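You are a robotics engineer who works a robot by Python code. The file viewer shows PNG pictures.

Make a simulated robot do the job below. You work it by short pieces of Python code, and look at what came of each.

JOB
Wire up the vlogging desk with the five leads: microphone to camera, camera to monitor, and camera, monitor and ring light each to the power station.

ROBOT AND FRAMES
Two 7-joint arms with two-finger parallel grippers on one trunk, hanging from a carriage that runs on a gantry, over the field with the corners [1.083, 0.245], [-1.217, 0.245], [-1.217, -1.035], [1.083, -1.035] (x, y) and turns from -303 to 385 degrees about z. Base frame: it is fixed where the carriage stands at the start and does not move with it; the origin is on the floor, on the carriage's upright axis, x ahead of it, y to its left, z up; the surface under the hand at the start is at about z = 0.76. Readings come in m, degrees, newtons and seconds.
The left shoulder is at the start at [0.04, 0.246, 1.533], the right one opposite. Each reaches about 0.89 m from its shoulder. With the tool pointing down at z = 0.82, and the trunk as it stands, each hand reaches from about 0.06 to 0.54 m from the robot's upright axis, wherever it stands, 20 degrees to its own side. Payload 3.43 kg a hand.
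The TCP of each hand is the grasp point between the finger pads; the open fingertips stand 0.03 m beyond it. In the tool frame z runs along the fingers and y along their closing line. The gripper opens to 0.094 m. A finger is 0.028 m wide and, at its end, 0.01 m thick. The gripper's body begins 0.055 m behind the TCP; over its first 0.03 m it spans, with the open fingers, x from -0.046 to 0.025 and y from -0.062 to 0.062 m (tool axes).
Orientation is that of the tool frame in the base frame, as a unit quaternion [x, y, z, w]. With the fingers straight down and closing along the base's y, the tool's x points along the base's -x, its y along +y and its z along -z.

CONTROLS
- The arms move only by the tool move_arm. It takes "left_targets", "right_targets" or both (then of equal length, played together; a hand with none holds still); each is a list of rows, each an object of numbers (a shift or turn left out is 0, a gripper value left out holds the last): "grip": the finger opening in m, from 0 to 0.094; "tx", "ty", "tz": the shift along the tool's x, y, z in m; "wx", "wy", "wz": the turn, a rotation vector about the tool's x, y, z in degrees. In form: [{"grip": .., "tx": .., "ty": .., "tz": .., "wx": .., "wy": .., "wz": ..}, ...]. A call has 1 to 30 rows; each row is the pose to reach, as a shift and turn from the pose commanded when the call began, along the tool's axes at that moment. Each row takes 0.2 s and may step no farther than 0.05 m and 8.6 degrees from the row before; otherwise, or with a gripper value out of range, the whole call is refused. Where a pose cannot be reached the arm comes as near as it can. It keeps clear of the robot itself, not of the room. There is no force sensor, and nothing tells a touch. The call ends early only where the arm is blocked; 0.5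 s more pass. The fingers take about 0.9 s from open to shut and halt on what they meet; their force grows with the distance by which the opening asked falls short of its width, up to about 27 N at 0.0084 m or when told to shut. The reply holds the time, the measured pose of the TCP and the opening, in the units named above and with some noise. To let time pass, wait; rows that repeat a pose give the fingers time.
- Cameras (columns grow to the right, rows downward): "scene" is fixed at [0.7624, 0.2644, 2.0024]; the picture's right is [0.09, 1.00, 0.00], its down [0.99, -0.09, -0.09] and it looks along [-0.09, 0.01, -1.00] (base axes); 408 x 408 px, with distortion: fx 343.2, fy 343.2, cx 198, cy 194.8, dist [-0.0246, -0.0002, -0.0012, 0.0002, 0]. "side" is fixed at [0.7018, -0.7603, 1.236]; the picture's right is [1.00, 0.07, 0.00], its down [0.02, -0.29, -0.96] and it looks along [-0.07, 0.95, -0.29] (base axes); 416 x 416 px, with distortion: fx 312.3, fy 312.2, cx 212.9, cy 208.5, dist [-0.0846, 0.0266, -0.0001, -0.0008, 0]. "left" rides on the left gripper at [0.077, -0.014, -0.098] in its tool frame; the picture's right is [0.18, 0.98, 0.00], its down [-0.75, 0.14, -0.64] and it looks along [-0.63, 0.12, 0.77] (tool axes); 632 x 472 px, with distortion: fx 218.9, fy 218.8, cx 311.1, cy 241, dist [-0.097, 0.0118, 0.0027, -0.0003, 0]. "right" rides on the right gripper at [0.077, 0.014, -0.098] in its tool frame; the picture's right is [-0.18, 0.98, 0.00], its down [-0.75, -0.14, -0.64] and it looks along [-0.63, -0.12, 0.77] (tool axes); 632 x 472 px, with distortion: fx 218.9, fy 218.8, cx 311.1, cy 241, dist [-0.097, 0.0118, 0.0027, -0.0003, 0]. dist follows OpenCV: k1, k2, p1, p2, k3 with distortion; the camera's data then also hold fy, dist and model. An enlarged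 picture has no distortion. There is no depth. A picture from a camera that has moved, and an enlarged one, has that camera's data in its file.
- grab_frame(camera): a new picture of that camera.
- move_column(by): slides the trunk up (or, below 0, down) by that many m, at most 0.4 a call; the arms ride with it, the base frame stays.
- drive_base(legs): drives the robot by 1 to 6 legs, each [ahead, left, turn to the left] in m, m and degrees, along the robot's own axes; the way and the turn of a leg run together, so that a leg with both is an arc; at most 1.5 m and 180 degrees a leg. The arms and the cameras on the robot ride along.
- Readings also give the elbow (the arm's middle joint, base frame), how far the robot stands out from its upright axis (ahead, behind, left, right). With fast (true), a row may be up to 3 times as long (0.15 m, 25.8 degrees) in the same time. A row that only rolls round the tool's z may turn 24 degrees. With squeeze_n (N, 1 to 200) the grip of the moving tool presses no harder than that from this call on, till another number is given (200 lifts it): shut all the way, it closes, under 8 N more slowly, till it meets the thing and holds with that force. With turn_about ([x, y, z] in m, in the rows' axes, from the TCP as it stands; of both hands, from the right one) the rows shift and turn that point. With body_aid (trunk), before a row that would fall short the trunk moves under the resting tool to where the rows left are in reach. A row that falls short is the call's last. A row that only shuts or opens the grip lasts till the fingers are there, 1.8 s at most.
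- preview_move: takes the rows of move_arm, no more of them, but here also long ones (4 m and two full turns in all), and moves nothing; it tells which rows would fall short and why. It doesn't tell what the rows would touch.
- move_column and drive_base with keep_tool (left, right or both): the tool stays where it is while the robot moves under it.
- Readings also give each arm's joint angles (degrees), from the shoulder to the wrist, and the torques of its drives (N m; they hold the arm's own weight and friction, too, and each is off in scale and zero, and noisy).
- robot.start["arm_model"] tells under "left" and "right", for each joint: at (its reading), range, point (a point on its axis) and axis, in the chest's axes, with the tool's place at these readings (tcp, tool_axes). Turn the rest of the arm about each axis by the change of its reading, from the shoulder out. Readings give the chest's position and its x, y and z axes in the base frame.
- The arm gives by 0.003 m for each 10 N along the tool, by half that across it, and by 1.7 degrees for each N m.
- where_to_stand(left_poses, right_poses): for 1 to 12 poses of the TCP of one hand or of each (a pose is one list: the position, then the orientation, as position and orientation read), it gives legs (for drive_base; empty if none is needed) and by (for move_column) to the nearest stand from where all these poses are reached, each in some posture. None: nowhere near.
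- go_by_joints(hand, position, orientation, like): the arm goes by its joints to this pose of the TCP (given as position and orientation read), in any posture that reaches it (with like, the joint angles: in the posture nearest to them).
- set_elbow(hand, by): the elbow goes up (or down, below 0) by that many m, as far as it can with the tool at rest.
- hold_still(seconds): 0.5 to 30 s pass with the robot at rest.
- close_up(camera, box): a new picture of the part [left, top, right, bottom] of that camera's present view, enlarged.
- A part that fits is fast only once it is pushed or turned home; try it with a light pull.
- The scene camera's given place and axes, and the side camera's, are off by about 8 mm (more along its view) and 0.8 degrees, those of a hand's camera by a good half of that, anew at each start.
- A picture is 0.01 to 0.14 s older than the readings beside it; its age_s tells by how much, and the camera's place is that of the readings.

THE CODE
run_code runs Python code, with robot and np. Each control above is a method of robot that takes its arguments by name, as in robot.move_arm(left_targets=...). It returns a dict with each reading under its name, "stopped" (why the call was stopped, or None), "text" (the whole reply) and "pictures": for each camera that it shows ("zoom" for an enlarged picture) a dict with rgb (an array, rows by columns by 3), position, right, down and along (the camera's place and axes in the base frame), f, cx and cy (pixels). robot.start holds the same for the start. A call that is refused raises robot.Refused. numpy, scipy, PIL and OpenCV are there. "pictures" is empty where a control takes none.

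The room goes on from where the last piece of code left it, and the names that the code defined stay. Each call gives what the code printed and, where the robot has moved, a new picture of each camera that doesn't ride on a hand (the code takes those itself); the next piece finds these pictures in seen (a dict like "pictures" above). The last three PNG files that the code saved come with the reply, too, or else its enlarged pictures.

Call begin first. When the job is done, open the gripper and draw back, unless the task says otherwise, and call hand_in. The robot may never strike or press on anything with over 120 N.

Request:
begin()

```text
The code runs in /workdir/runs/start0.
time: 0.0
left_position: [0.2474, 0.3044, 1.0781]
left_orientation: [-0.001, 1.0, -0.001, 0.001]
left_finger_gap: 0.0938
left_joint angles: [-30.7, 0.3, 6.3, 131.9, 16.9, -101.9, -21.8]
left_joint torques: [0.81, 1.03, 0.66, 9.03, -0.01, 0.04, 0.05]
left_elbow: [-0.1037, 0.2529, 1.2275]
right_position: [0.4624, 0.0324, 1.1045]
right_orientation: [0.0, 1.0, 0.0, 0.0]
right_finger_gap: 0.0941
right_joint angles: [19.4, -9.4, -37.5, 84.2, 17.2, -105.9, 21.7]
right_joint torques: [19.88, -11.97, 0.34, 9.16, 0.02, -0.05, 0.08]
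right_elbow: [0.1714, -0.1729, 1.2318]
trunk travel left (down, up): [-0.766, 0.015]
robot x, y, heading: [0.0005, 0.0029, -0.2]
stands out: [0.512, 0.172, 0.366, 0.312]
chest position: [0.0003, 0.0007, 1.5323]
chest axes: [[1.0, 0.0, 0.0], [0.0, 1.0, 0.0], [0.0, 0.0, 1.0]]
at 0 s; pictures: scene, side
```

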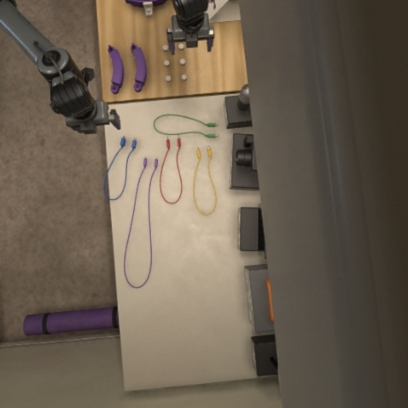

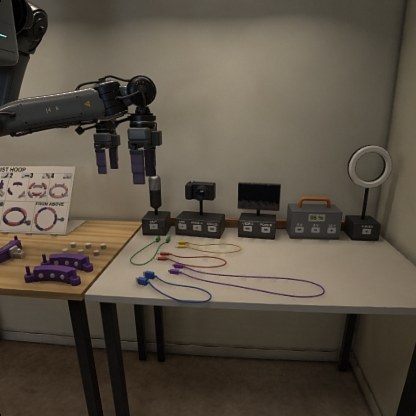

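```python
from PIL import Image
import json
print(robot.start.keys())
print(robot.start['arm_model'])
for k,v in robot.start['pictures'].items(): print(k,{a:b for a,b in v.items() if a!='rgb'})
r=robot.close_up(camera='side',box=[130,160,270,300]); Image.fromarray(r['pictures']['zoom']['rgb']).save('a.png');print(r['text'])
r=robot.close_up(camera='side',box=[260,140,400,280]); Image.fromarray(r['pictures']['zoom']['rgb']).save('b.png')
r=robot.close_up(camera='scene',box=[90,90,280,280]); Image.fromarray(r['pictures']['zoom']['rgb']).save('c.png')
print({a:b for a,b in r['pictures']['zoom'].items() if a!='rgb'}, r['pictures']['zoom']['rgb'].shape)
```

```text
dict_keys(['stopped', 'text', 'time', 'left_position', 'left_orientation', 'left_finger_gap', 'left_joint angles', 'left_joint torques', 'left_elbow', 'right_position', 'right_orientation', 'right_finger_gap', 'right_joint angles', 'right_joint torques', 'right_elbow', 'trunk travel left (down, up)', 'robot x, y, heading', 'stands out', 'chest position', 'chest axes', 'pictures', 'arm_model'])
{'left': {'at': [-30.69, 0.29, 6.26, 131.94, 16.88, -101.92, -21.78], 'range': [[-66.0, 170.0], [-23.0, 147.0], [-147.0, 147.0], [2.0, 144.0], [-84.0, 84.0], [-115.0, 115.0], [-172.0, 172.0]], 'point': [[0.04, 0.1732, 0.0], [0.04, 0.2462, 0.0], [-0.0119, 0.2467, -0.0874], [-0.1062, 0.2513, -0.3072], [0.1764, 0.2757, -0.2818], [0.2474, 0.3041, -0.2657], [0.2474, 0.3041, -0.3207]], 'axis': [[0.0, -1.0, 0.0], [0.86, 0.0, -0.5104], [0.5104, -0.0051, 0.86], [0.0912, -0.994, -0.06], [-0.1918, -0.0767, 0.9784], [0.371, -0.9286, 0.0], [0.0, 0.0, 1.0]], 'slides': [False, False, False, False, False, False, False], 'tcp': [0.2474, 0.3041, -0.4557], 'tool_axes': [[-1.0, 0.0001, 0.0], [0.0001, 1.0, 0.0], [0.0, 0.0, -1.0]]}, 'right': {'at':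 [19.45, -9.36, -37.51, 84.22, 17.21, -105.92, 21.68], 'range': [[-66.0, 170.0], [-23.0, 147.0], [-147.0, 147.0], [2.0, 144.0], [-84.0, 84.0], [-115.0, 115.0], [-172.0, 172.0]], 'point': [[0.04, -0.1732, 0.0], [0.04, -0.2462, 0.0], [0.0734, -0.2296, -0.0945], [0.1737, -0.1723, -0.304], [0.3923, 0.0047, -0.2599], [0.4622, 0.0325, -0.2385], [0.4622, 0.0325, -0.2935]], 'axis': [[0.0, -1.0, 0.0], [-0.9429, 0.0, -0.333], [0.3285, 0.1626, -0.9304], [0.6172, -0.7826, 0.0811], [0.2549, 0.1013, -0.9617], [0.3693, -0.9293, 0.0], [0.0, 0.0, -1.0]], 'slides': [False, False, False, False, False, False, False], 'tcp': [0.4622, 0.0325, -0.4285], 'tool_axes': [[-1.0, 0.0001, 0.0], [0.0001, 1.0, 0.0], [0.0, 0.0, -1.0]]}}
scene {'position': array([0.7624, 0.2644, 2.0024]), 'right': array([0.0908, 0.9959, 0.    ]), 'down': array([ 0.992 , -0.0904, -0.0882]), 'along': array([-0.0879,  0.008 , -0.9961]), 'f': 343.2, 'cx': 198.0, 'cy': 194.8, 'fy': 343.2, 'dist': array([-0.0246, -0.0002, -0.0012,  0.0002,  0.    ]), 'model': 'radial', 'age_s': 0.033}
right {'position': array([0.3857, 0.0462, 1.2017]), 'right': array([ 0.1859,  0.9826, -0.0017]), 'down': array([ 0.754 , -0.1415,  0.6415]), 'along': array([ 0.6301, -0.1204, -0.7671]), 'f': 218.9, 'cx': 311.1, 'cy': 241.0, 'fy': 218.8, 'dist': array([-0.097 ,  0.0118,  0.0027, -0.0003,  0.    ]), 'model': 'radial', 'age_s': 0.032}
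left {'position': array([0.1707, 0.2888, 1.1742]), 'right': array([-1.822e-01,  9.832e-01,  3.000e-04]), 'down': array([0.7537, 0.1395, 0.6423]), 'along': array([ 0.6315,  0.1173, -0.7665]), 'f': 218.9, 'cx': 311.1, 'cy': 241.0, 'fy': 218.8, 'dist': array([-0.097 ,  0.0118,  0.0027, -0.0003,  0.    ]), 'model': 'radial', 'age_s': 0.028}
side {'position': array([ 0.7018, -0.7603,  1.236 ]), 'right': array([0.9974, 0.0724, 0.    ]), 'down': array([ 0.0211, -0.2905, -0.9566]), 'along': array([-0.0692,  0.9541, -0.2913]), 'f': 312.3, 'cx': 212.9, 'cy': 208.5, 'fy': 312.2, 'dist': array([-0.0846,  0.0266, -0.0001, -0.0008,  0.    ]), 'model': 'radial', 'age_s': 0.025}
2.94 times; it has an f, cx and cy of its own
{'position': array([0.7624, 0.2644, 2.0024]), 'right': array([0.0908, 0.9959, 0.    ]), 'down': array([ 0.992 , -0.0904, -0.0882]), 'along': array([-0.0879,  0.008 , -0.9961]), 'f': 733.8, 'cx': 231.9, 'cy': 224.8, 'age_s': 0.033} (408, 408, 3)
at 0 s; pictures: a.png, b.png, c.png
```

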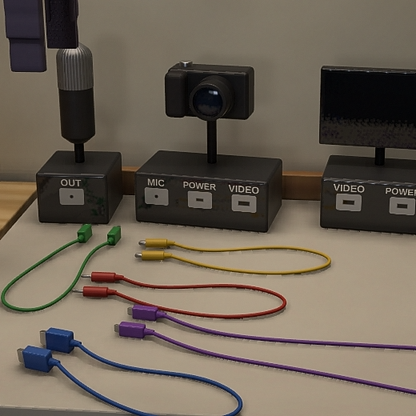

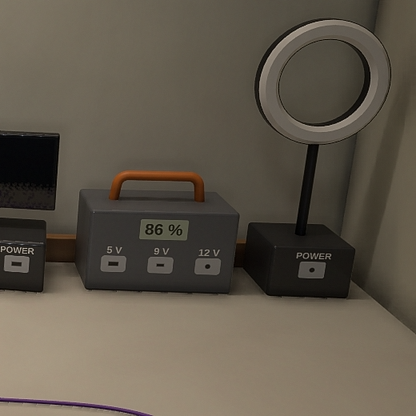

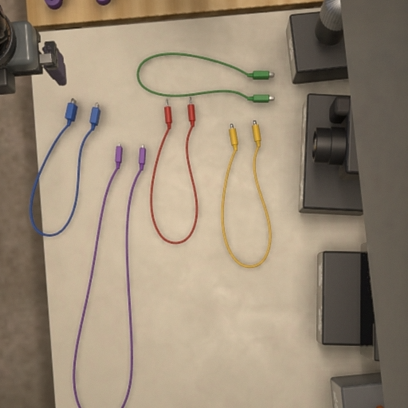

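```python
def zoom(cam,box,fn=None):
    r=robot.close_up(camera=cam,box=box); p=r['pictures']['zoom']
    if fn: Image.fromarray(p['rgb']).resize((p['rgb'].shape[1]*2,p['rgb'].shape[0]*2),Image.LANCZOS).save(fn)
    return p
zoom('side',[140,200,210,270],'a.png');zoom('side',[205,190,275,260],'b.png');zoom('side',[275,180,385,270],'c.png')
```

```text
at 0 s; pictures: a.png, b.png, c.png
```

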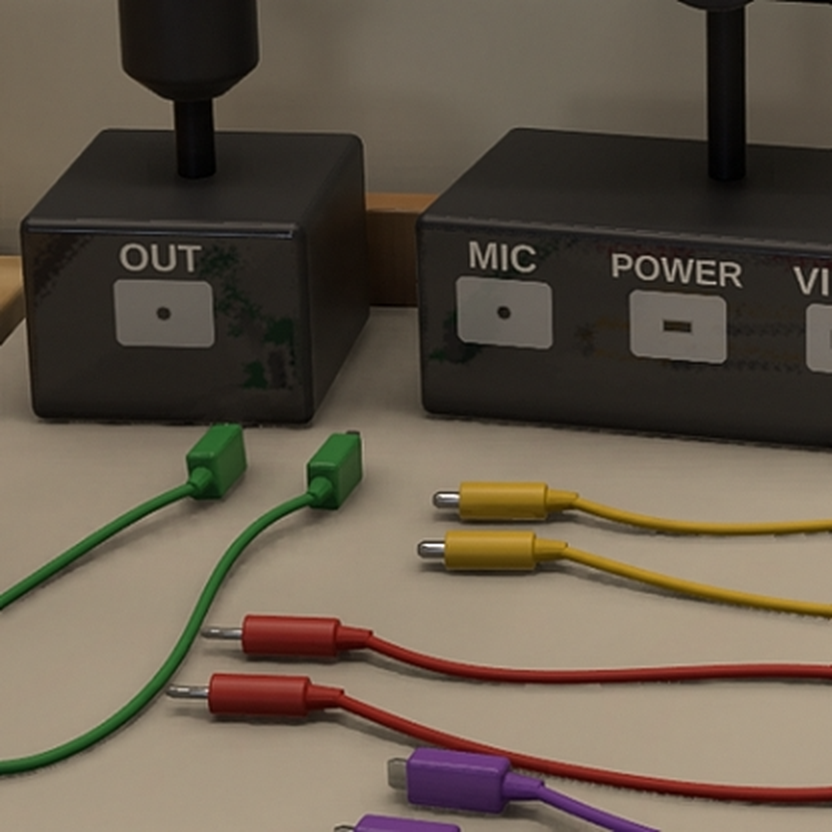

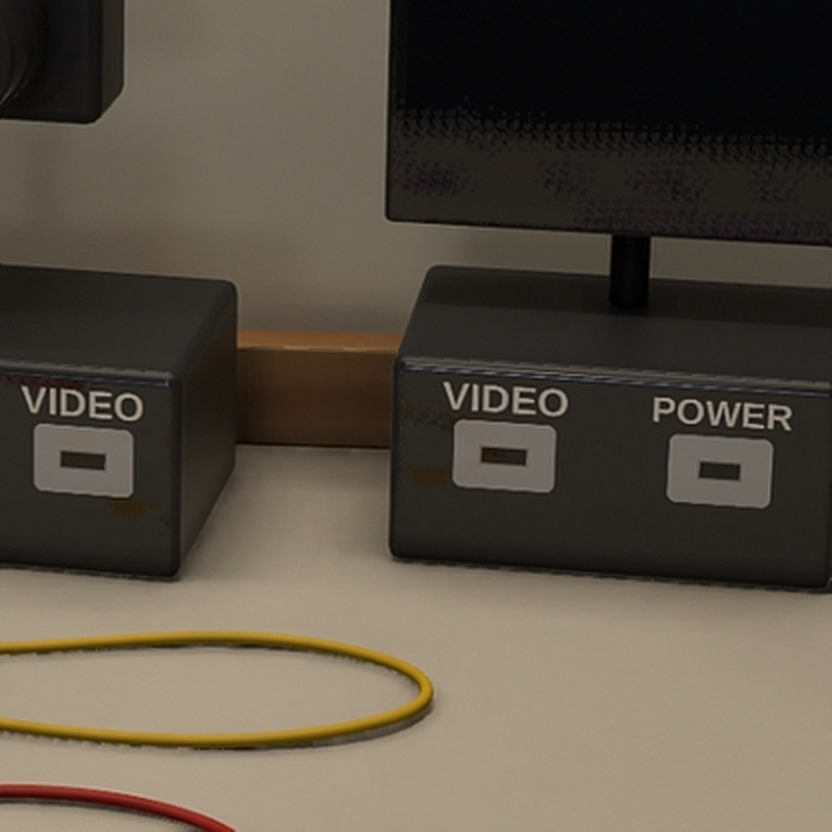

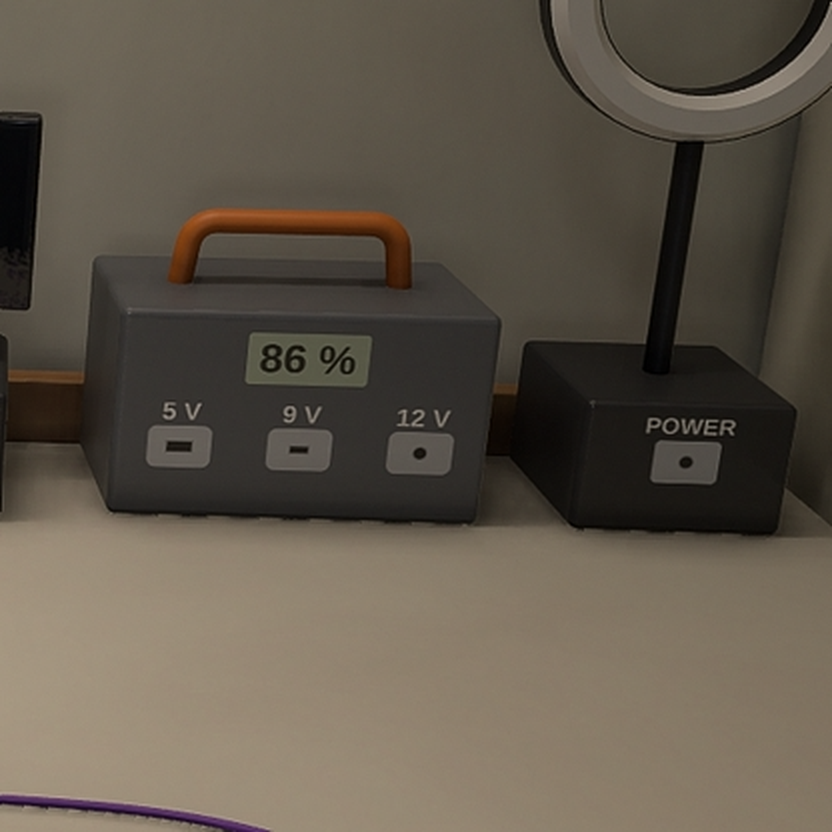

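```python
zoom('scene',[110,115,180,185],'a.png');zoom('scene',[160,105,230,175],'b.png');zoom('side',[125,230,195,300],'c.png')
```

```text
at 0 s; pictures: a.png, b.png, c.png
```

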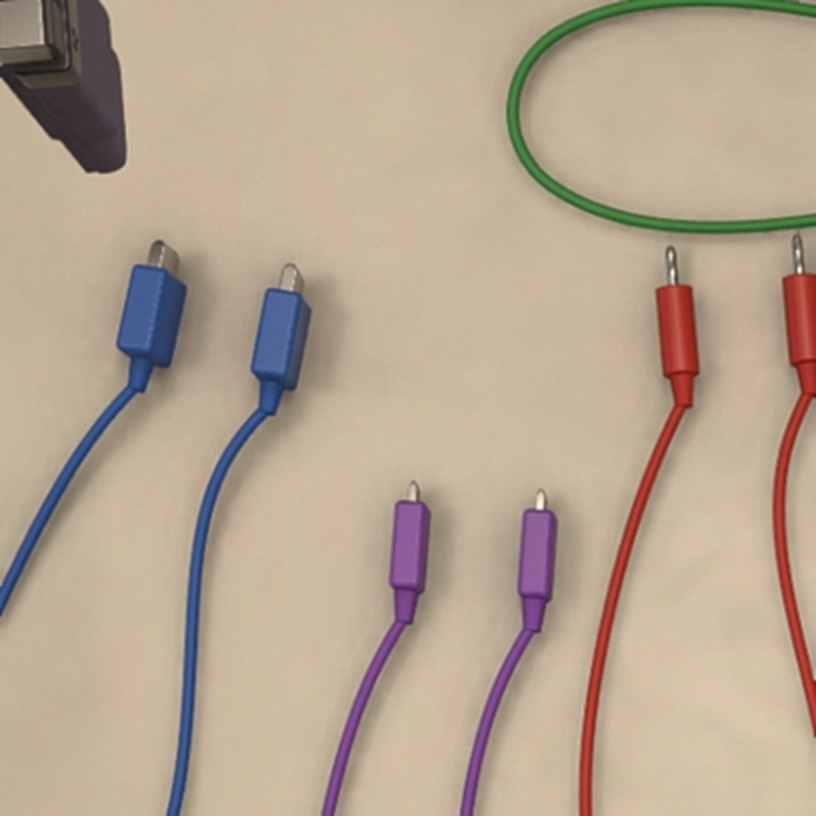

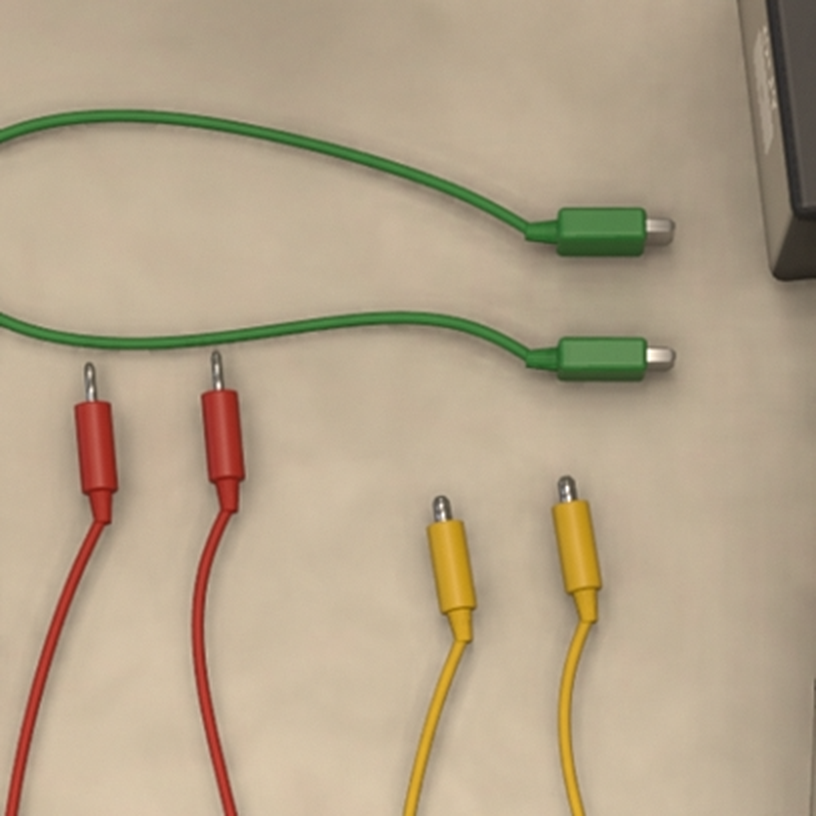

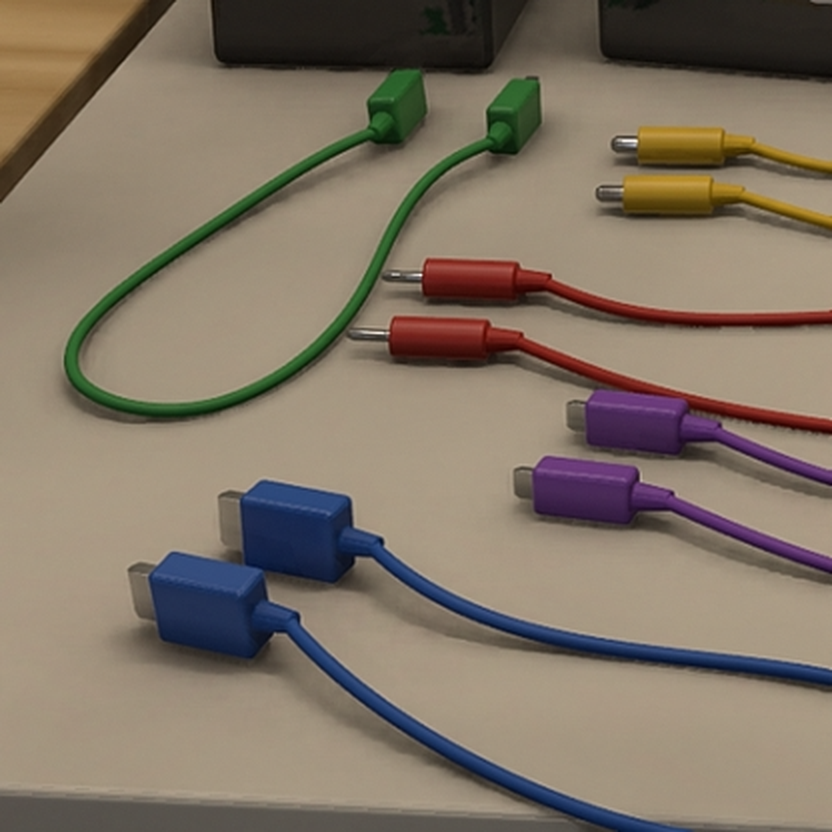

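```python
import cv2, time
from scipy.spatial.transform import Rotation as Rot, Slerp
np.set_printoptions(precision=4,suppress=True,linewidth=150)
def ray(p,uv):
    u,v=uv; f=p['f']; fy=p.get('fy',f)
    if p.get('dist') is not None:
        K=np.array([[f,0,p['cx']],[0,fy,p['cy']],[0,0,1]])
        x,y=cv2.undistortPointsIter(np.array([[[u,v]]],float),K,np.array(p['dist'],float),None,None,(3,100,1e-9))[0,0]
    else: x,y=(u-p['cx'])/f,(v-p['cy'])/fy
    d=x*np.array(p['right'])+y*np.array(p['down'])+np.array(p['along'])
    return np.array(p['position']),d/np.linalg.norm(d)
def proj(p,X):
    X=np.atleast_2d(X)-p['position']; c=np.stack([X@p['right'],X@p['down'],X@p['along']],1)
    f=p['f']; fy=p.get('fy',f)
    K=np.array([[f,0,p['cx']],[0,fy,p['cy']],[0,0,1]])
    d=np.array(p['dist'],float) if p.get('dist') is not None else np.zeros(5)
    return cv2.projectPoints(c,np.zeros(3),np.zeros(3),K,d)[0][:,0]
def hit(p,uv,z,ax=2):
    o,d=ray(p,uv); return o+d*(z-o[ax])/d[ax]
def tri(obs):
    A=np.zeros((3,3));b=np.zeros(3);rs=[ray(p,uv) for p,uv in obs]
    for o,d in rs:
        M=np.eye(3)-np.outer(d,d);A+=M;b+=M@o
    X=np.linalg.solve(A,b)
    return X,[round(float(np.linalg.norm(np.cross(X-o,d))),4) for o,d in rs]
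def up2(p,k=2):
    q=dict(p); q['rgb']=np.array(Image.fromarray(p['rgb']).resize((p['rgb'].shape[1]*k,p['rgb'].shape[0]*k),Image.LANCZOS))
    q['f']=p['f']*k; q['cx']=(p['cx']+.5)*k-.5; q['cy']=(p['cy']+.5)*k-.5
    if 'fy' in p: q['fy']=p['fy']*k
    return q
def zoom(cam,box,fn=None,k=2):
    p=up2(robot.close_up(camera=cam,box=[int(round(b)) for b in box])['pictures']['zoom'],k)
    if fn: Image.fromarray(p['rgb']).save(fn)
    return p
sA=zoom('scene',[110,115,180,185]);sB=zoom('scene',[160,105,230,175]);dC=zoom('side',[125,230,195,300])
dA=zoom('side',[140,200,210,270]);dB=zoom('side',[205,190,275,260]);dD=zoom('side',[275,180,385,270])
print('red tip1',tri([(sB,(89,363)),(dC,(348,334))]))
print('red tip2',tri([(sB,(216,351)),(dC,(383,275))]))
print('yel tip1',tri([(sB,(441,496)),(dC,(596,193))]))
print('yel tip2',tri([(sB,(566,476)),(dC,(612,143))]))
print('blue boot1',tri([(sA,(137,390)),(dC,(297,621))]))
print('blue boot2',tri([(sA,(267,413)),(dC,(381,546))]))
print('purple boot1',tri([(sA,(404,622)),(dC,(672,502))]))
print('green boot1',tri([(sB,(527,230)),(dC,(376,130))]))
print('green boot2',tri([(sB,(527,358)),(dC,(495,141))]))
print('mic corner',tri([(sB,(775,277)),(dA,(313,420))]))
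for n,p,uv in [('micL',dA,(33,418)),('micR',dA,(313,420)),('camL',dA,(423,413)),('camR',dB,(177,577)),('monL',dB,(392,557)),('monR',dB,(828,589)),('psL',dD,(107,513)),('psR',dD,(475,524)),('rlL',dD,(573,527)),('rlR',dD,(778,532))]:
    print(n,hit(p,uv,0.76))
S=robot.start['pictures']['scene']
for uv in [(104,104),(124,390),(256,378)]: print(hit(S,uv,0.76))
Image.fromarray(up2(robot.grab_frame(camera='right')['pictures']['right'])['rgb']).save('a.png')
```

```text
red tip1 (array([0.4302, 0.1829, 0.7672]), [0.0023, 0.0023])
red tip2 (array([0.4302, 0.2231, 0.767 ]), [0.0026, 0.0026])
yel tip1 (array([0.4824, 0.2895, 0.766 ]), [0.0023, 0.0023])
yel tip2 (array([0.4799, 0.3293, 0.7661]), [0.0025, 0.0025])
blue boot1 (array([0.462 , 0.0131, 0.7741]), [0.002, 0.002])
blue boot2 (array([0.4728, 0.0529, 0.7728]), [0.002, 0.002])
purple boot1 (array([0.5414, 0.0896, 0.7678]), [0.0017, 0.0017])
green boot1 (array([0.4022, 0.3244, 0.7707]), [0.0034, 0.0034])
green boot2 (array([0.4426, 0.3205, 0.7696]), [0.0031, 0.0031])
mic corner (array([0.423 , 0.4016, 0.7632]), [0.0041, 0.0041])
micL [0.3287 0.4023 0.76  ]
micR [0.4256 0.4075 0.76  ]
camL [0.4623 0.4167 0.76  ]
camR [0.6465 0.3902 0.76  ]
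monL [0.7186 0.4132 0.76  ]
monR [0.8633 0.3955 0.76  ]
psL [0.9236 0.4083 0.76  ]
psR [1.1194 0.407  0.76  ]
rlL [1.1707 0.4066 0.76  ]
rlR [1.2778 0.4075 0.76  ]
[ 0.2822 -0.0443  0.76  ]
[ 1.312  -0.0456  0.76  ]
[1.3128 0.418  0.76  ]
at 0 s; pictures: a.png
```

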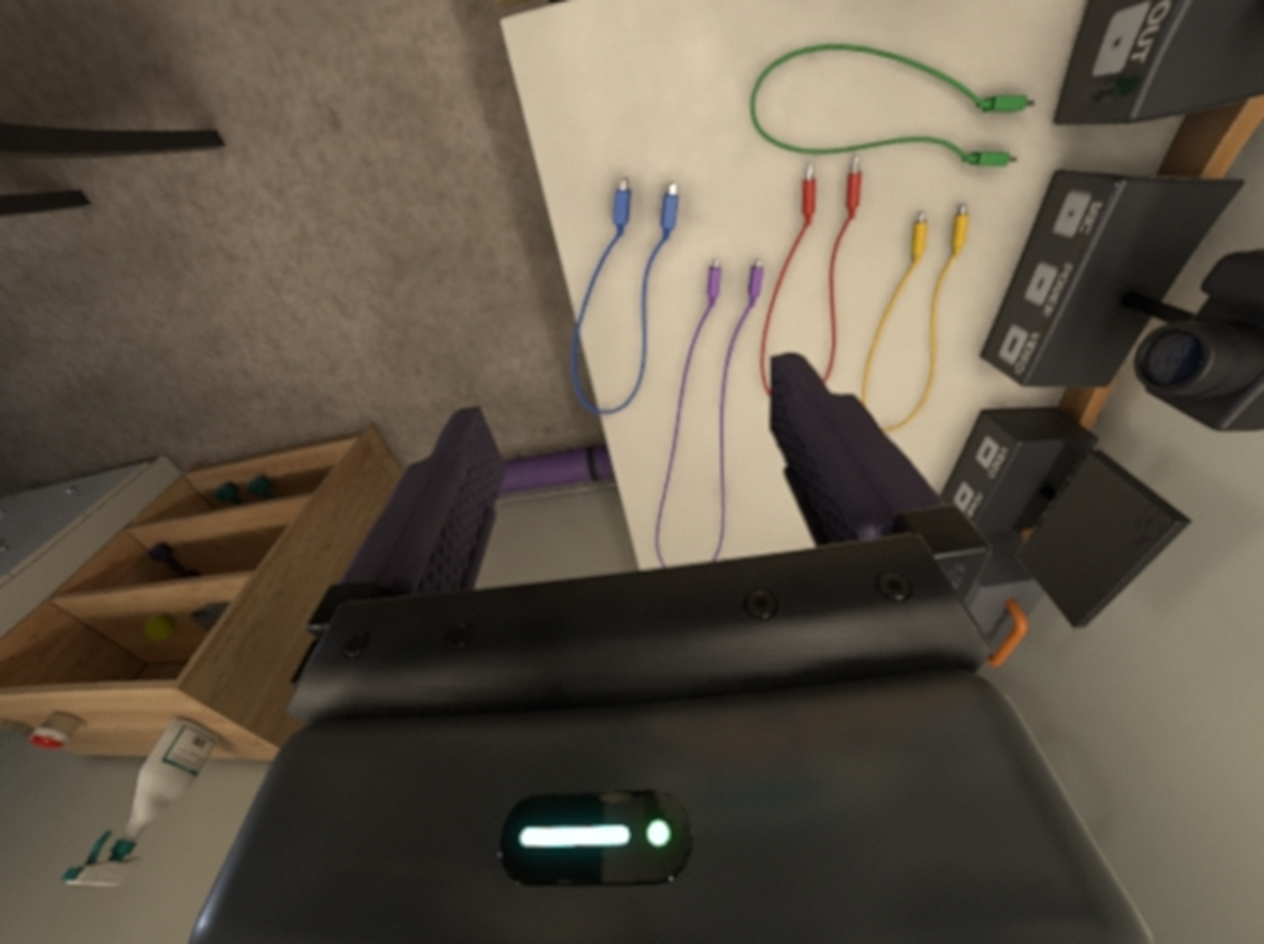

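```python
zoom('side',[90,105,170,185],'a.png'); zoom('scene',[45,70,130,155],'b.png'); zoom('scene',[215,80,290,255],'c.png')
AM=robot.start['arm_model']
def fk(side,q):
    m=AM[side]; R=np.eye(3); t=np.zeros(3); pts=[]
    for i in range(7):
        a=np.array(m['axis'][i],float);a/=np.linalg.norm(a);p=np.array(m['point'][i])
        pts.append(R@p+t)
        Ri=Rot.from_rotvec(a*np.radians(q[i]-m['at'][i])).as_matrix()
        t=t+R@(p-Ri@p); R=R@Ri
    return R@np.array(m['tcp'])+t, R@np.array(m['tool_axes']).T, pts
ST=dict(robot.start)
def upd(r):
    global ST
    for k,v in r.items():
        if k!='pictures': ST[k]=v
    if r.get('stopped'): print('STOPPED:',r['stopped'])
    return r
def pose(side,r=None):
    r=r or ST
    return np.array(r[side+'_position'],float),Rot.from_quat(r[side+'_orientation']).as_matrix()
r=robot.grab_frame(camera='left'); print(r.keys()); print(r['text'])
for i in range(3):
    r=upd(robot.hold_still(seconds=0.5)); print(r['left_position'],r['left_orientation'],r['right_position'],r['right_orientation'],r['right_joint torques'],r['robot x, y, heading'],r['chest position'])
```

```text
dict_keys(['stopped', 'text', 'taken', 'pictures'])
taken
[0.2474, 0.3044, 1.0781] [-0.001, 1.0, -0.001, 0.001] [0.4624, 0.0324, 1.1045] [0.0, 1.0, 0.0, 0.0] [20.06, -11.36, 0.31, 9.34, 0.0, -0.03, 0.03] [0.0005, 0.0029, -0.2] [0.0003, 0.0007, 1.5323]
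[0.2474, 0.3044, 1.0781] [-0.001, 1.0, -0.001, 0.001] [0.4624, 0.0324, 1.1045] [0.0, 1.0, 0.0, 0.0] [19.88, -11.89, 0.3, 9.84, -0.04, -0.05, 0.05] [0.0005, 0.0029, -0.2] [0.0003, 0.0007, 1.5323]
[0.2474, 0.3044, 1.0781] [-0.001, 1.0, -0.001, 0.001] [0.4624, 0.0324, 1.1045] [0.0, 1.0, 0.0, 0.0] [19.65, -11.82, 0.25, 9.69, -0.01, -0.06, -0.01] [0.0005, 0.0029, -0.2] [0.0003, 0.0007, 1.5323]
at 2 s; pictures: scene, side, a.png, b.png, c.png
```

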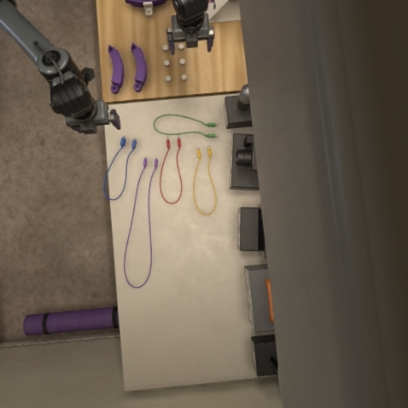

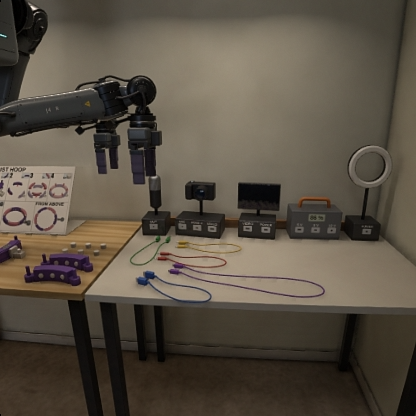

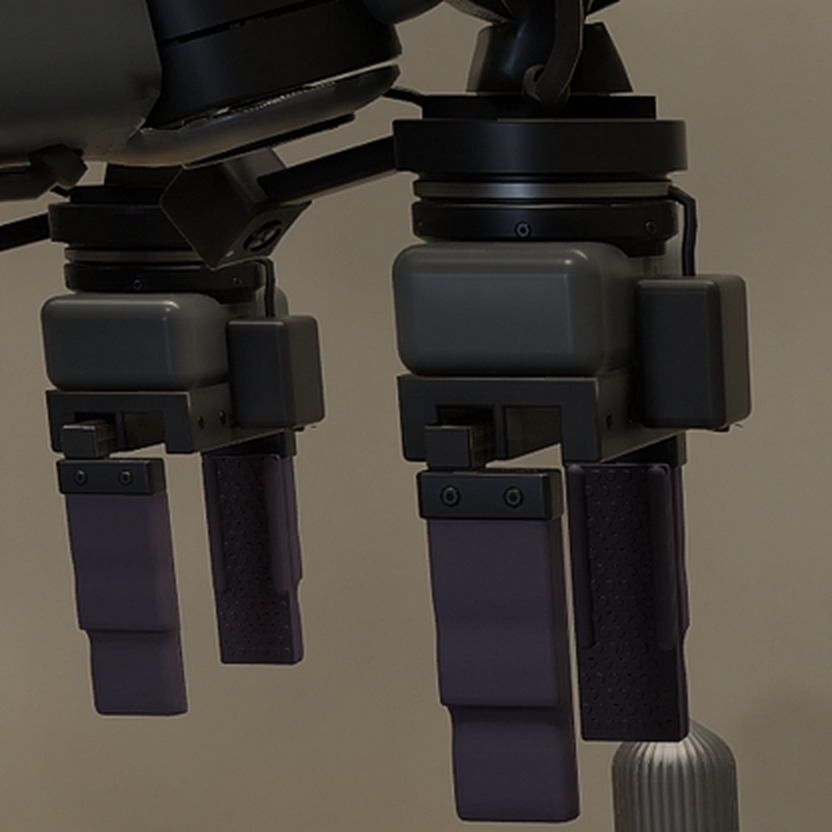

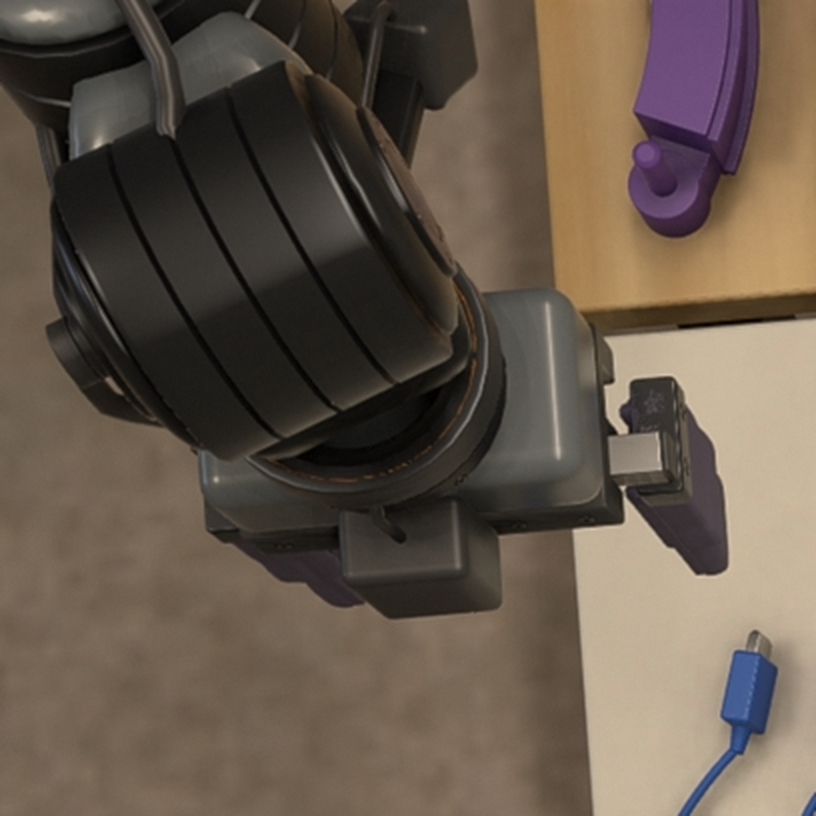

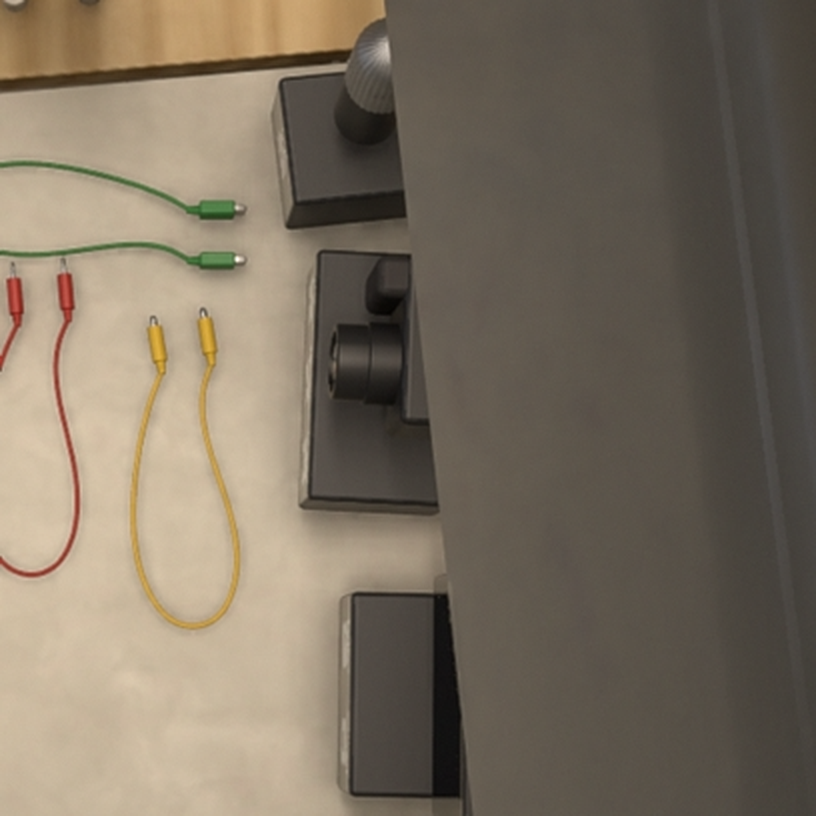

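```python
from scipy.optimize import least_squares
def Rz(a): return Rot.from_euler('z',a,degrees=True).as_matrix()
def toolR(az,p,roll=0):
    # az: azimuth the plug points to; p: lean from vertical; camera on the front/top; roll about the level plug axis
    p=np.radians(p); z=np.array([np.sin(p),0,-np.cos(p)]); x=np.array([np.cos(p),0,np.sin(p)]); y=np.cross(z,x)
    return Rz(az)@Rot.from_euler('x',roll,degrees=True).as_matrix()@np.stack([x,y,z],1)
def ik(side,P,R,stand,seed=None,n=8):
    x,y,h,cz=stand; Pc=Rz(-h)@(np.array(P)-[x,y,cz]); Rc=Rz(-h)@R
    rg=np.array(AM[side]['range']); mid=rg.mean(1); half=(rg[:,1]-rg[:,0])/2
    def f(q):
        p,r,_=fk(side,q)
        return np.r_[(p-Pc)*1000,Rot.from_matrix(r@Rc.T).as_rotvec()*300,0.5*((q-mid)/half)**3]
    best=None; rs=np.random.RandomState(0)
    for i in range(n):
        q0=np.array(seed,float) if (seed is not None and i==0) else np.array([10,20,0,90,0,-60,rs.choice([-130,130])])+rs.randn(7)*15
        s=least_squares(f,np.clip(q0,rg[:,0]+1,rg[:,1]-1),bounds=(rg[:,0],rg[:,1]),max_nfev=60)
        if best is None or s.cost<best.cost: best=s
    return np.round(best.x),round(float(np.linalg.norm(best.fun[:6])),2)
for stand in [(0.45,-0.15,45,1.38),(0.55,-0.15,70,1.38),(0.35,-0.05,30,1.38)]:
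    print(stand)
    for P,az in [((0.46,0.2,0.795),180),((0.46,0.02,0.795),185),((0.42,0.3,0.795),90),((0.38,0.37,0.82),93),((0.6,0.36,0.82),82),((0.75,0.36,0.82),83)]:
        print(' ',P,az,ik('left',P,toolR(az,42),stand,n=3),ik('right',P,toolR(az,42),stand,n=3))
```

```text
(0.45, -0.15, 45, 1.38)
  (0.46, 0.2, 0.795) 180 (array([  -4.,   15.,  -31.,   88.,   -0., -115.,  -16.]), 12.13) (array([  51.,  -23., -122.,   39.,  -37.,   27., -155.]), 0.26)
  (0.46, 0.02, 0.795) 185 (array([ -15.,    9.,  -43.,   93.,   -0., -115.,    5.]), 19.31) (array([  48.,    5., -116.,   83.,  -38.,    1., -160.]), 0.02)
  (0.42, 0.3, 0.795) 90 (array([  -0.,   45.,  -73.,  100.,   68.,  -64., -120.]), 0.0) (array([  23.,  -23.,  -97.,   44.,   11.,  -38., -131.]), 15.26)
  (0.38, 0.37, 0.82) 93 (array([  6.,  61., -74., 105.,  38., -68., -87.]), 0.0) (array([  26.,  -23.,  -93.,   49.,    5.,  -38., -133.]), 71.59)
  (0.6, 0.36, 0.82) 82 (array([  18.,   33.,  -69.,   89.,   39.,  -71., -112.]), 0.0) (array([  39.,  -18.,  -92.,   40.,   -4.,  -34., -113.]), 0.0)
  (0.75, 0.36, 0.82) 83 (array([ 34.,  14., -72.,  63.,  14., -72., -90.]), 0.01) (array([  47.,   -8.,  -90.,   38.,  -12.,  -21., -111.]), 0.0)
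(0.55, -0.15, 70, 1.38)
  (0.46, 0.2, 0.795) 180 (array([   7.,   18.,  -51.,   85.,    2., -114.,  -26.]), 0.0) (array([  49.,   -4., -108.,   60.,  -29.,    5., -144.]), 0.01)
  (0.46, 0.02, 0.795) 185 (array([  -8.,   19.,  -60.,   96.,   -0., -115.,   -4.]), 15.93) (array([-18.,  -5., -31.,  84., -56., -55., 145.]), 0.0)
  (0.42, 0.3, 0.795) 90 (array([   7.,   45.,  -72.,   98.,   40.,  -54., -118.]), 0.01) (array([  30.,  -23., -102.,   41.,   11.,  -50., -105.]), 11.21)
  (0.38, 0.37, 0.82) 93 (array([  -0.,   47.,  -50.,   98.,   23.,  -52., -115.]), 0.0) (array([  35.,  -23.,  -94.,   42.,    5.,  -46., -108.]), 56.07)
  (0.6, 0.36, 0.82) 82 (array([  19.,   23.,  -68.,   84.,   30.,  -59., -127.]), 0.02) (array([ 40.,  -2., -93.,  60.,   3., -54., -99.]), 0.0)
  (0.75, 0.36, 0.82) 83 (array([  34.,    2.,  -79.,   59.,   18.,  -63., -106.]), 0.01) (array([  28.,   14.,  -68.,   72.,    6.,  -45., -126.]), 0.02)
(0.35, -0.05, 30, 1.38)
  (0.46, 0.2, 0.795) 180 (array([  -8.,    6.,  -28.,   86.,   -0., -115.,   -2.]), 25.04) (array([ 37., -13., -79.,  40., -72.,  -7., 161.]), 0.0)
  (0.46, 0.02, 0.795) 185 (array([ -12.,   -6.,  -40.,   81.,   -0., -115.,   19.]), 9.71) (array([ -22.,  -12.,  -27.,   90.,   42., -107.,    8.]), 0.0)
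  (0.42, 0.3, 0.795) 90 (array([  29.,   43., -108.,  106.,   12.,  -98.,  -35.]), 0.03) (array([  26.,   -7., -104.,   68.,    7.,  -40., -133.]), 0.01)
  (0.38, 0.37, 0.82) 93 (array([ 17.,  56., -82., 111., -33., -93.,  -6.]), 0.0) (array([  26.,  -21., -102.,   54.,    0.,  -37., -132.]), 0.0)
  (0.6, 0.36, 0.82) 82 (array([ 28.,  31., -88.,  88.,  49., -89., -96.]), 0.02) (array([  41.,   -6.,  -95.,   59.,   -9.,  -31., -118.]), 0.0)
  (0.75, 0.36, 0.82) 83 (array([ 35.,  12., -71.,  61.,  10., -82., -76.]), 0.0) (array([  49.,   -5.,  -93.,   42.,  -16.,  -11., -117.]), 0.0)
at 2 s; pictures: none, as the robot has not moved
```

```python
def drive_to(x,y,h,**kw):
    x0,y0,h0=ST['robot x, y, heading']
    d=Rz(-h0)@np.array([x-x0,y-y0,0]); legs=[]
    if np.linalg.norm(d)>0.003: legs.append([float(d[0]),float(d[1]),0.0])
    if abs(h-h0)>0.5: legs.append([0.0,0.0,float(h-h0)])
    r=upd(robot.drive_base(legs=legs,**kw)); print('base',r['robot x, y, heading'],r['chest position']); return r
r=drive_to(0,-0.25,-0.2)
r=drive_to(0.6,-0.22,90); print(r['text'])
```

```text
base [-0.0026, -0.2518, -0.4] [0.0008, -0.2526, 1.5342]
base [0.5999, -0.219, 90.6] [0.5988, -0.2203, 1.5338]
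time: 10.9
left_position: [0.2925, 0.0231, 1.0779]
left_orientation: [0.711, -0.703, -0.001, 0.001]
left_finger_gap: 0.0938
left_joint angles: [-30.7, 0.3, 6.3, 131.9, 16.9, -101.9, -21.8]
left_joint torques: [0.68, 1.44, 0.84, 8.61, -0.07, -0.01, 0.08]
left_elbow: [0.3502, -0.3319, 1.226]
right_position: [0.5609, 0.2413, 1.1039]
right_orientation: [0.711, -0.703, 0.0, 0.0]
right_finger_gap: 0.0941
right_joint angles: [19.5, -9.3, -37.5, 84.2, 17.2, -105.9, 21.7]
right_joint torques: [19.26, -12.78, 0.66, 9.87, -0.01, 0.05, -0.07]
right_elbow: [0.7672, -0.0426, 1.2315]
trunk travel left (down, up): [-0.766, 0.015]
robot x, y, heading: [0.5999, -0.219, 90.6]
stands out: [0.512, 0.172, 0.366, 0.312]
chest position: [0.5988, -0.2203, 1.5338]
chest axes: [[-0.0116, 0.9999, 0.0], [-0.9999, -0.0116, -0.0001], [-0.0001, 0.0, 1.0]]
at 11 s; pictures: scene, side
```

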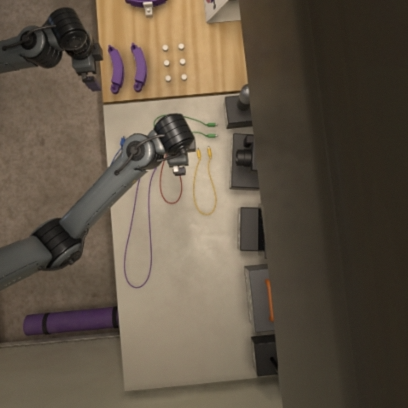

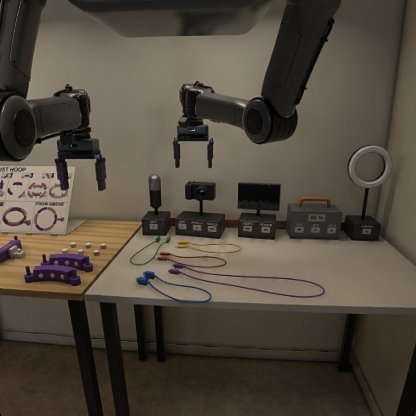

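```python
def quat(R): return [float(v) for v in Rot.from_matrix(R).as_quat()]
def stand(): return (ST['chest position'][0],ST['chest position'][1],ST['robot x, y, heading'][2],ST['chest position'][2])
def rows_to(side,wps,step=0.03,astep=6.0,start=None):
    P0,R0=start or pose(side); rows=[]; Pa,Ra=P0,R0
    for P,R in wps:
        P=np.array(P,float); rv=Rot.from_matrix(Ra.T@R).as_rotvec()
        n=max(1,int(np.ceil(max(np.linalg.norm(P-Pa)/step,np.degrees(np.linalg.norm(rv))/astep)-1e-6)))
        for i in range(1,n+1):
            Pi=Pa+(P-Pa)*i/n; Ri=Ra@Rot.from_rotvec(rv*i/n).as_matrix(); rows.append((Pi,Ri))
        Pa,Ra=P,R
    return rows
def rel(P0,R0,P,R):
    t=R0.T@(P-P0); w=np.degrees(Rot.from_matrix(R0.T@R).as_rotvec())
    return dict(tx=float(t[0]),ty=float(t[1]),tz=float(t[2]),wx=float(w[0]),wy=float(w[1]),wz=float(w[2]))
def err(side,P,R):
    p,r=pose(side); return (p-P)*1000, np.degrees(Rot.from_matrix(r@R.T).as_rotvec())
def goto(side,P,R=None,step=0.03,astep=6.0,grip=None,via=(),quiet=False,**kw):
    P0,R0=pose(side)
    if R is None: R=R0
    P=np.array(P,float)
    ps=rows_to(side,list(via)+[(P,R)],step,astep)
    while ps:
        ch,ps=ps[:30],ps[30:]; P0,R0=pose(side)
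        rows=[rel(P0,R0,*c) for c in ch]
        if grip is not None:
            for w in rows: w['grip']=float(grip)
        r=upd(robot.move_arm(**{side+'_targets':rows},**kw))
        if r.get('stopped'): print(r['text'][:600]); break
    e=err(side,P,R)
    if not quiet: print(side,'at',ST[side+'_position'],'err mm',e[0].round(1),'deg',e[1].round(1),'gap',ST[side+'_finger_gap'],'q',ST[side+'_joint angles'])
    return r
def prev(side,wps):
    P0,R0=pose(side); ps=rows_to(side,wps,0.05,15)
    r=robot.preview_move(**{side+'_targets':[rel(P0,R0,*c) for c in ps][:30]}); print('preview:',r['text'][:700]); return r
def grip(side,g,**kw):
    r=upd(robot.move_arm(**{side+'_targets':[{'grip':float(g)}]},**kw)); return r[side+'_finger_gap']
def byj(side,P,R,like=None):
    kw={} if like is None else {'like':[float(v) for v in like]}
    r=upd(robot.go_by_joints(hand=side,position=[float(v) for v in P],orientation=quat(R),**kw))
    print(side,'at',ST[side+'_position'],'q',ST[side+'_joint angles'],'elbow',ST[side+'_elbow']); return r
def grab(cam,fn=None,k=1):
    p=robot.grab_frame(camera=cam)['pictures'][cam]
    if fn: Image.fromarray(up2(p,k)['rgb']).save(fn)
    return p
upd(robot.move_column(by=-0.10)); print(ST['chest position'],ST['right_position'])
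P=(0.72,0.2,0.98);R=toolR(95,42); q,e=ik('right',P,R,stand(),seed=[20,10,-70,80,0,-50,-130],n=1); print(q,e); byj('right',P,R,q)
P=(0.42,0.2,0.98);R=toolR(80,42); q,e=ik('left',P,R,stand(),seed=[10,30,-60,90,20,-50,-130],n=1); print(q,e); byj('left',P,R,q)
grab('left','a.png');grab('right','b.png')
```

```text
[0.5987, -0.2193, 1.4338] [0.5604, 0.2419, 1.0052]
[  28.   44.  -83.  117.   23.  -67. -120.] 0.02
right at [0.7185, 0.1991, 0.9803] q [27.7, 44.4, -82.3, 117.4, 22.5, -67.4, -120.2] elbow [1.0565, -0.0474, 1.1996]
[  18.   53.  -67.  119.    5.  -56. -116.] 0.01
left at [0.4192, 0.2, 0.9807] q [18.5, 52.8, -67.8, 119.2, 5.9, -56.0, -116.9] elbow [0.102, -0.1005, 1.2212]
at 19 s; pictures: scene, side, a.png, b.png
```

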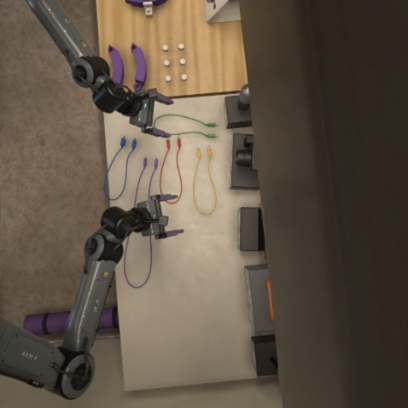

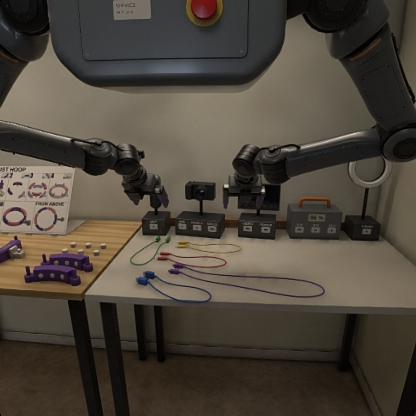

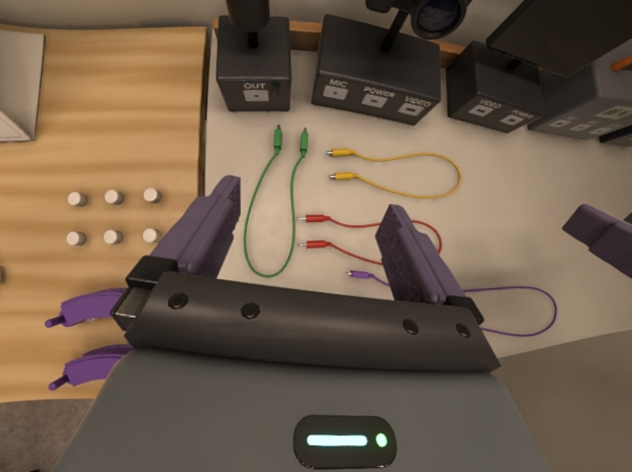

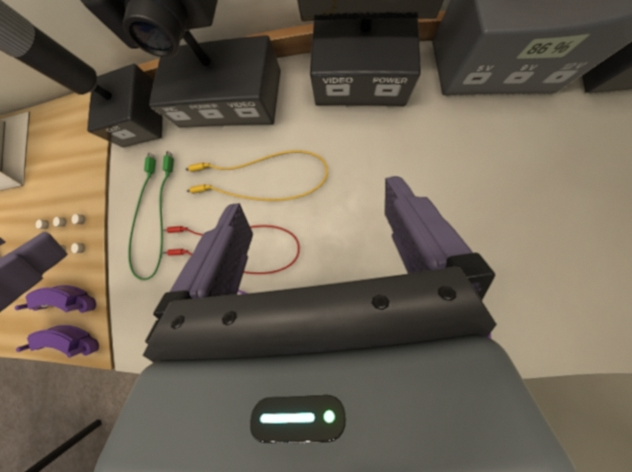

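```python
def look(cam,X,half,fn=None,k=1,p=None):
    # enlarged picture round the point X; half = half width in m
    p=p or grab(cam); X=np.array(X,float); uv=proj(p,X)[0]; d=(X-p['position'])@p['along']
    H,W=p['rgb'].shape[:2]
    hw=max(half*p['f']/d,W/12.0); hh=hw*H/W
    u=np.clip(uv[0],hw,W-hw); v=np.clip(uv[1],hh,H-hh)
    z=zoom(cam,[u-hw,v-hh,u+hw,v+hh],fn,k); z['cam']=cam
    if cam in('left','right'): z['tcp']=pose(cam)
    return z
goto('left',(0.33,0.15,0.98),toolR(80,42))
goto('right',(0.66,0.27,0.86),toolR(90,65))
grab('right','a.png')
z1=look('right',(0.59,0.40,0.80),0.05,'b.png',2); z2=look('right',(0.79,0.405,0.80),0.05,'c.png',2)
print({a:b for a,b in z1.items() if a!='rgb'},z1['rgb'].shape)
```

```text
left at [0.3319, 0.1507, 0.9801] err mm [1.9 0.7 0.1] deg [ 0.1 -0.5 -0.1] gap 0.0938 q [11.6, 70.1, -68.7, 124.9, 12.2, -44.2, -114.8]
right at [0.6598, 0.269, 0.8595] err mm [-0.2 -1.  -0.5] deg [-0.  -0.2 -0. ] gap 0.0941 q [29.7, 15.2, -102.3, 66.4, 57.5, -44.0, -121.9]
{'position': array([0.6747, 0.2146, 0.9714]), 'right': array([ 0.9831, -0.0787, -0.1648]), 'down': array([-0.1407, -0.9018, -0.4085]), 'along': array([-0.1165,  0.4249, -0.8978]), 'f': 2424.8, 'cx': 1353.1, 'cy': 1345.7, 'age_s': 0.024, 'cam': 'right', 'tcp': (array([0.6598, 0.269 , 0.8595]), array([[-0.0027,  1.    ,  0.0016],
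       [ 0.4226, -0.0003,  0.9063],
       [ 0.9063,  0.0031, -0.4226]]))} (944, 1264, 3)
at 22 s; pictures: scene, side, a.png, b.png, c.png
```

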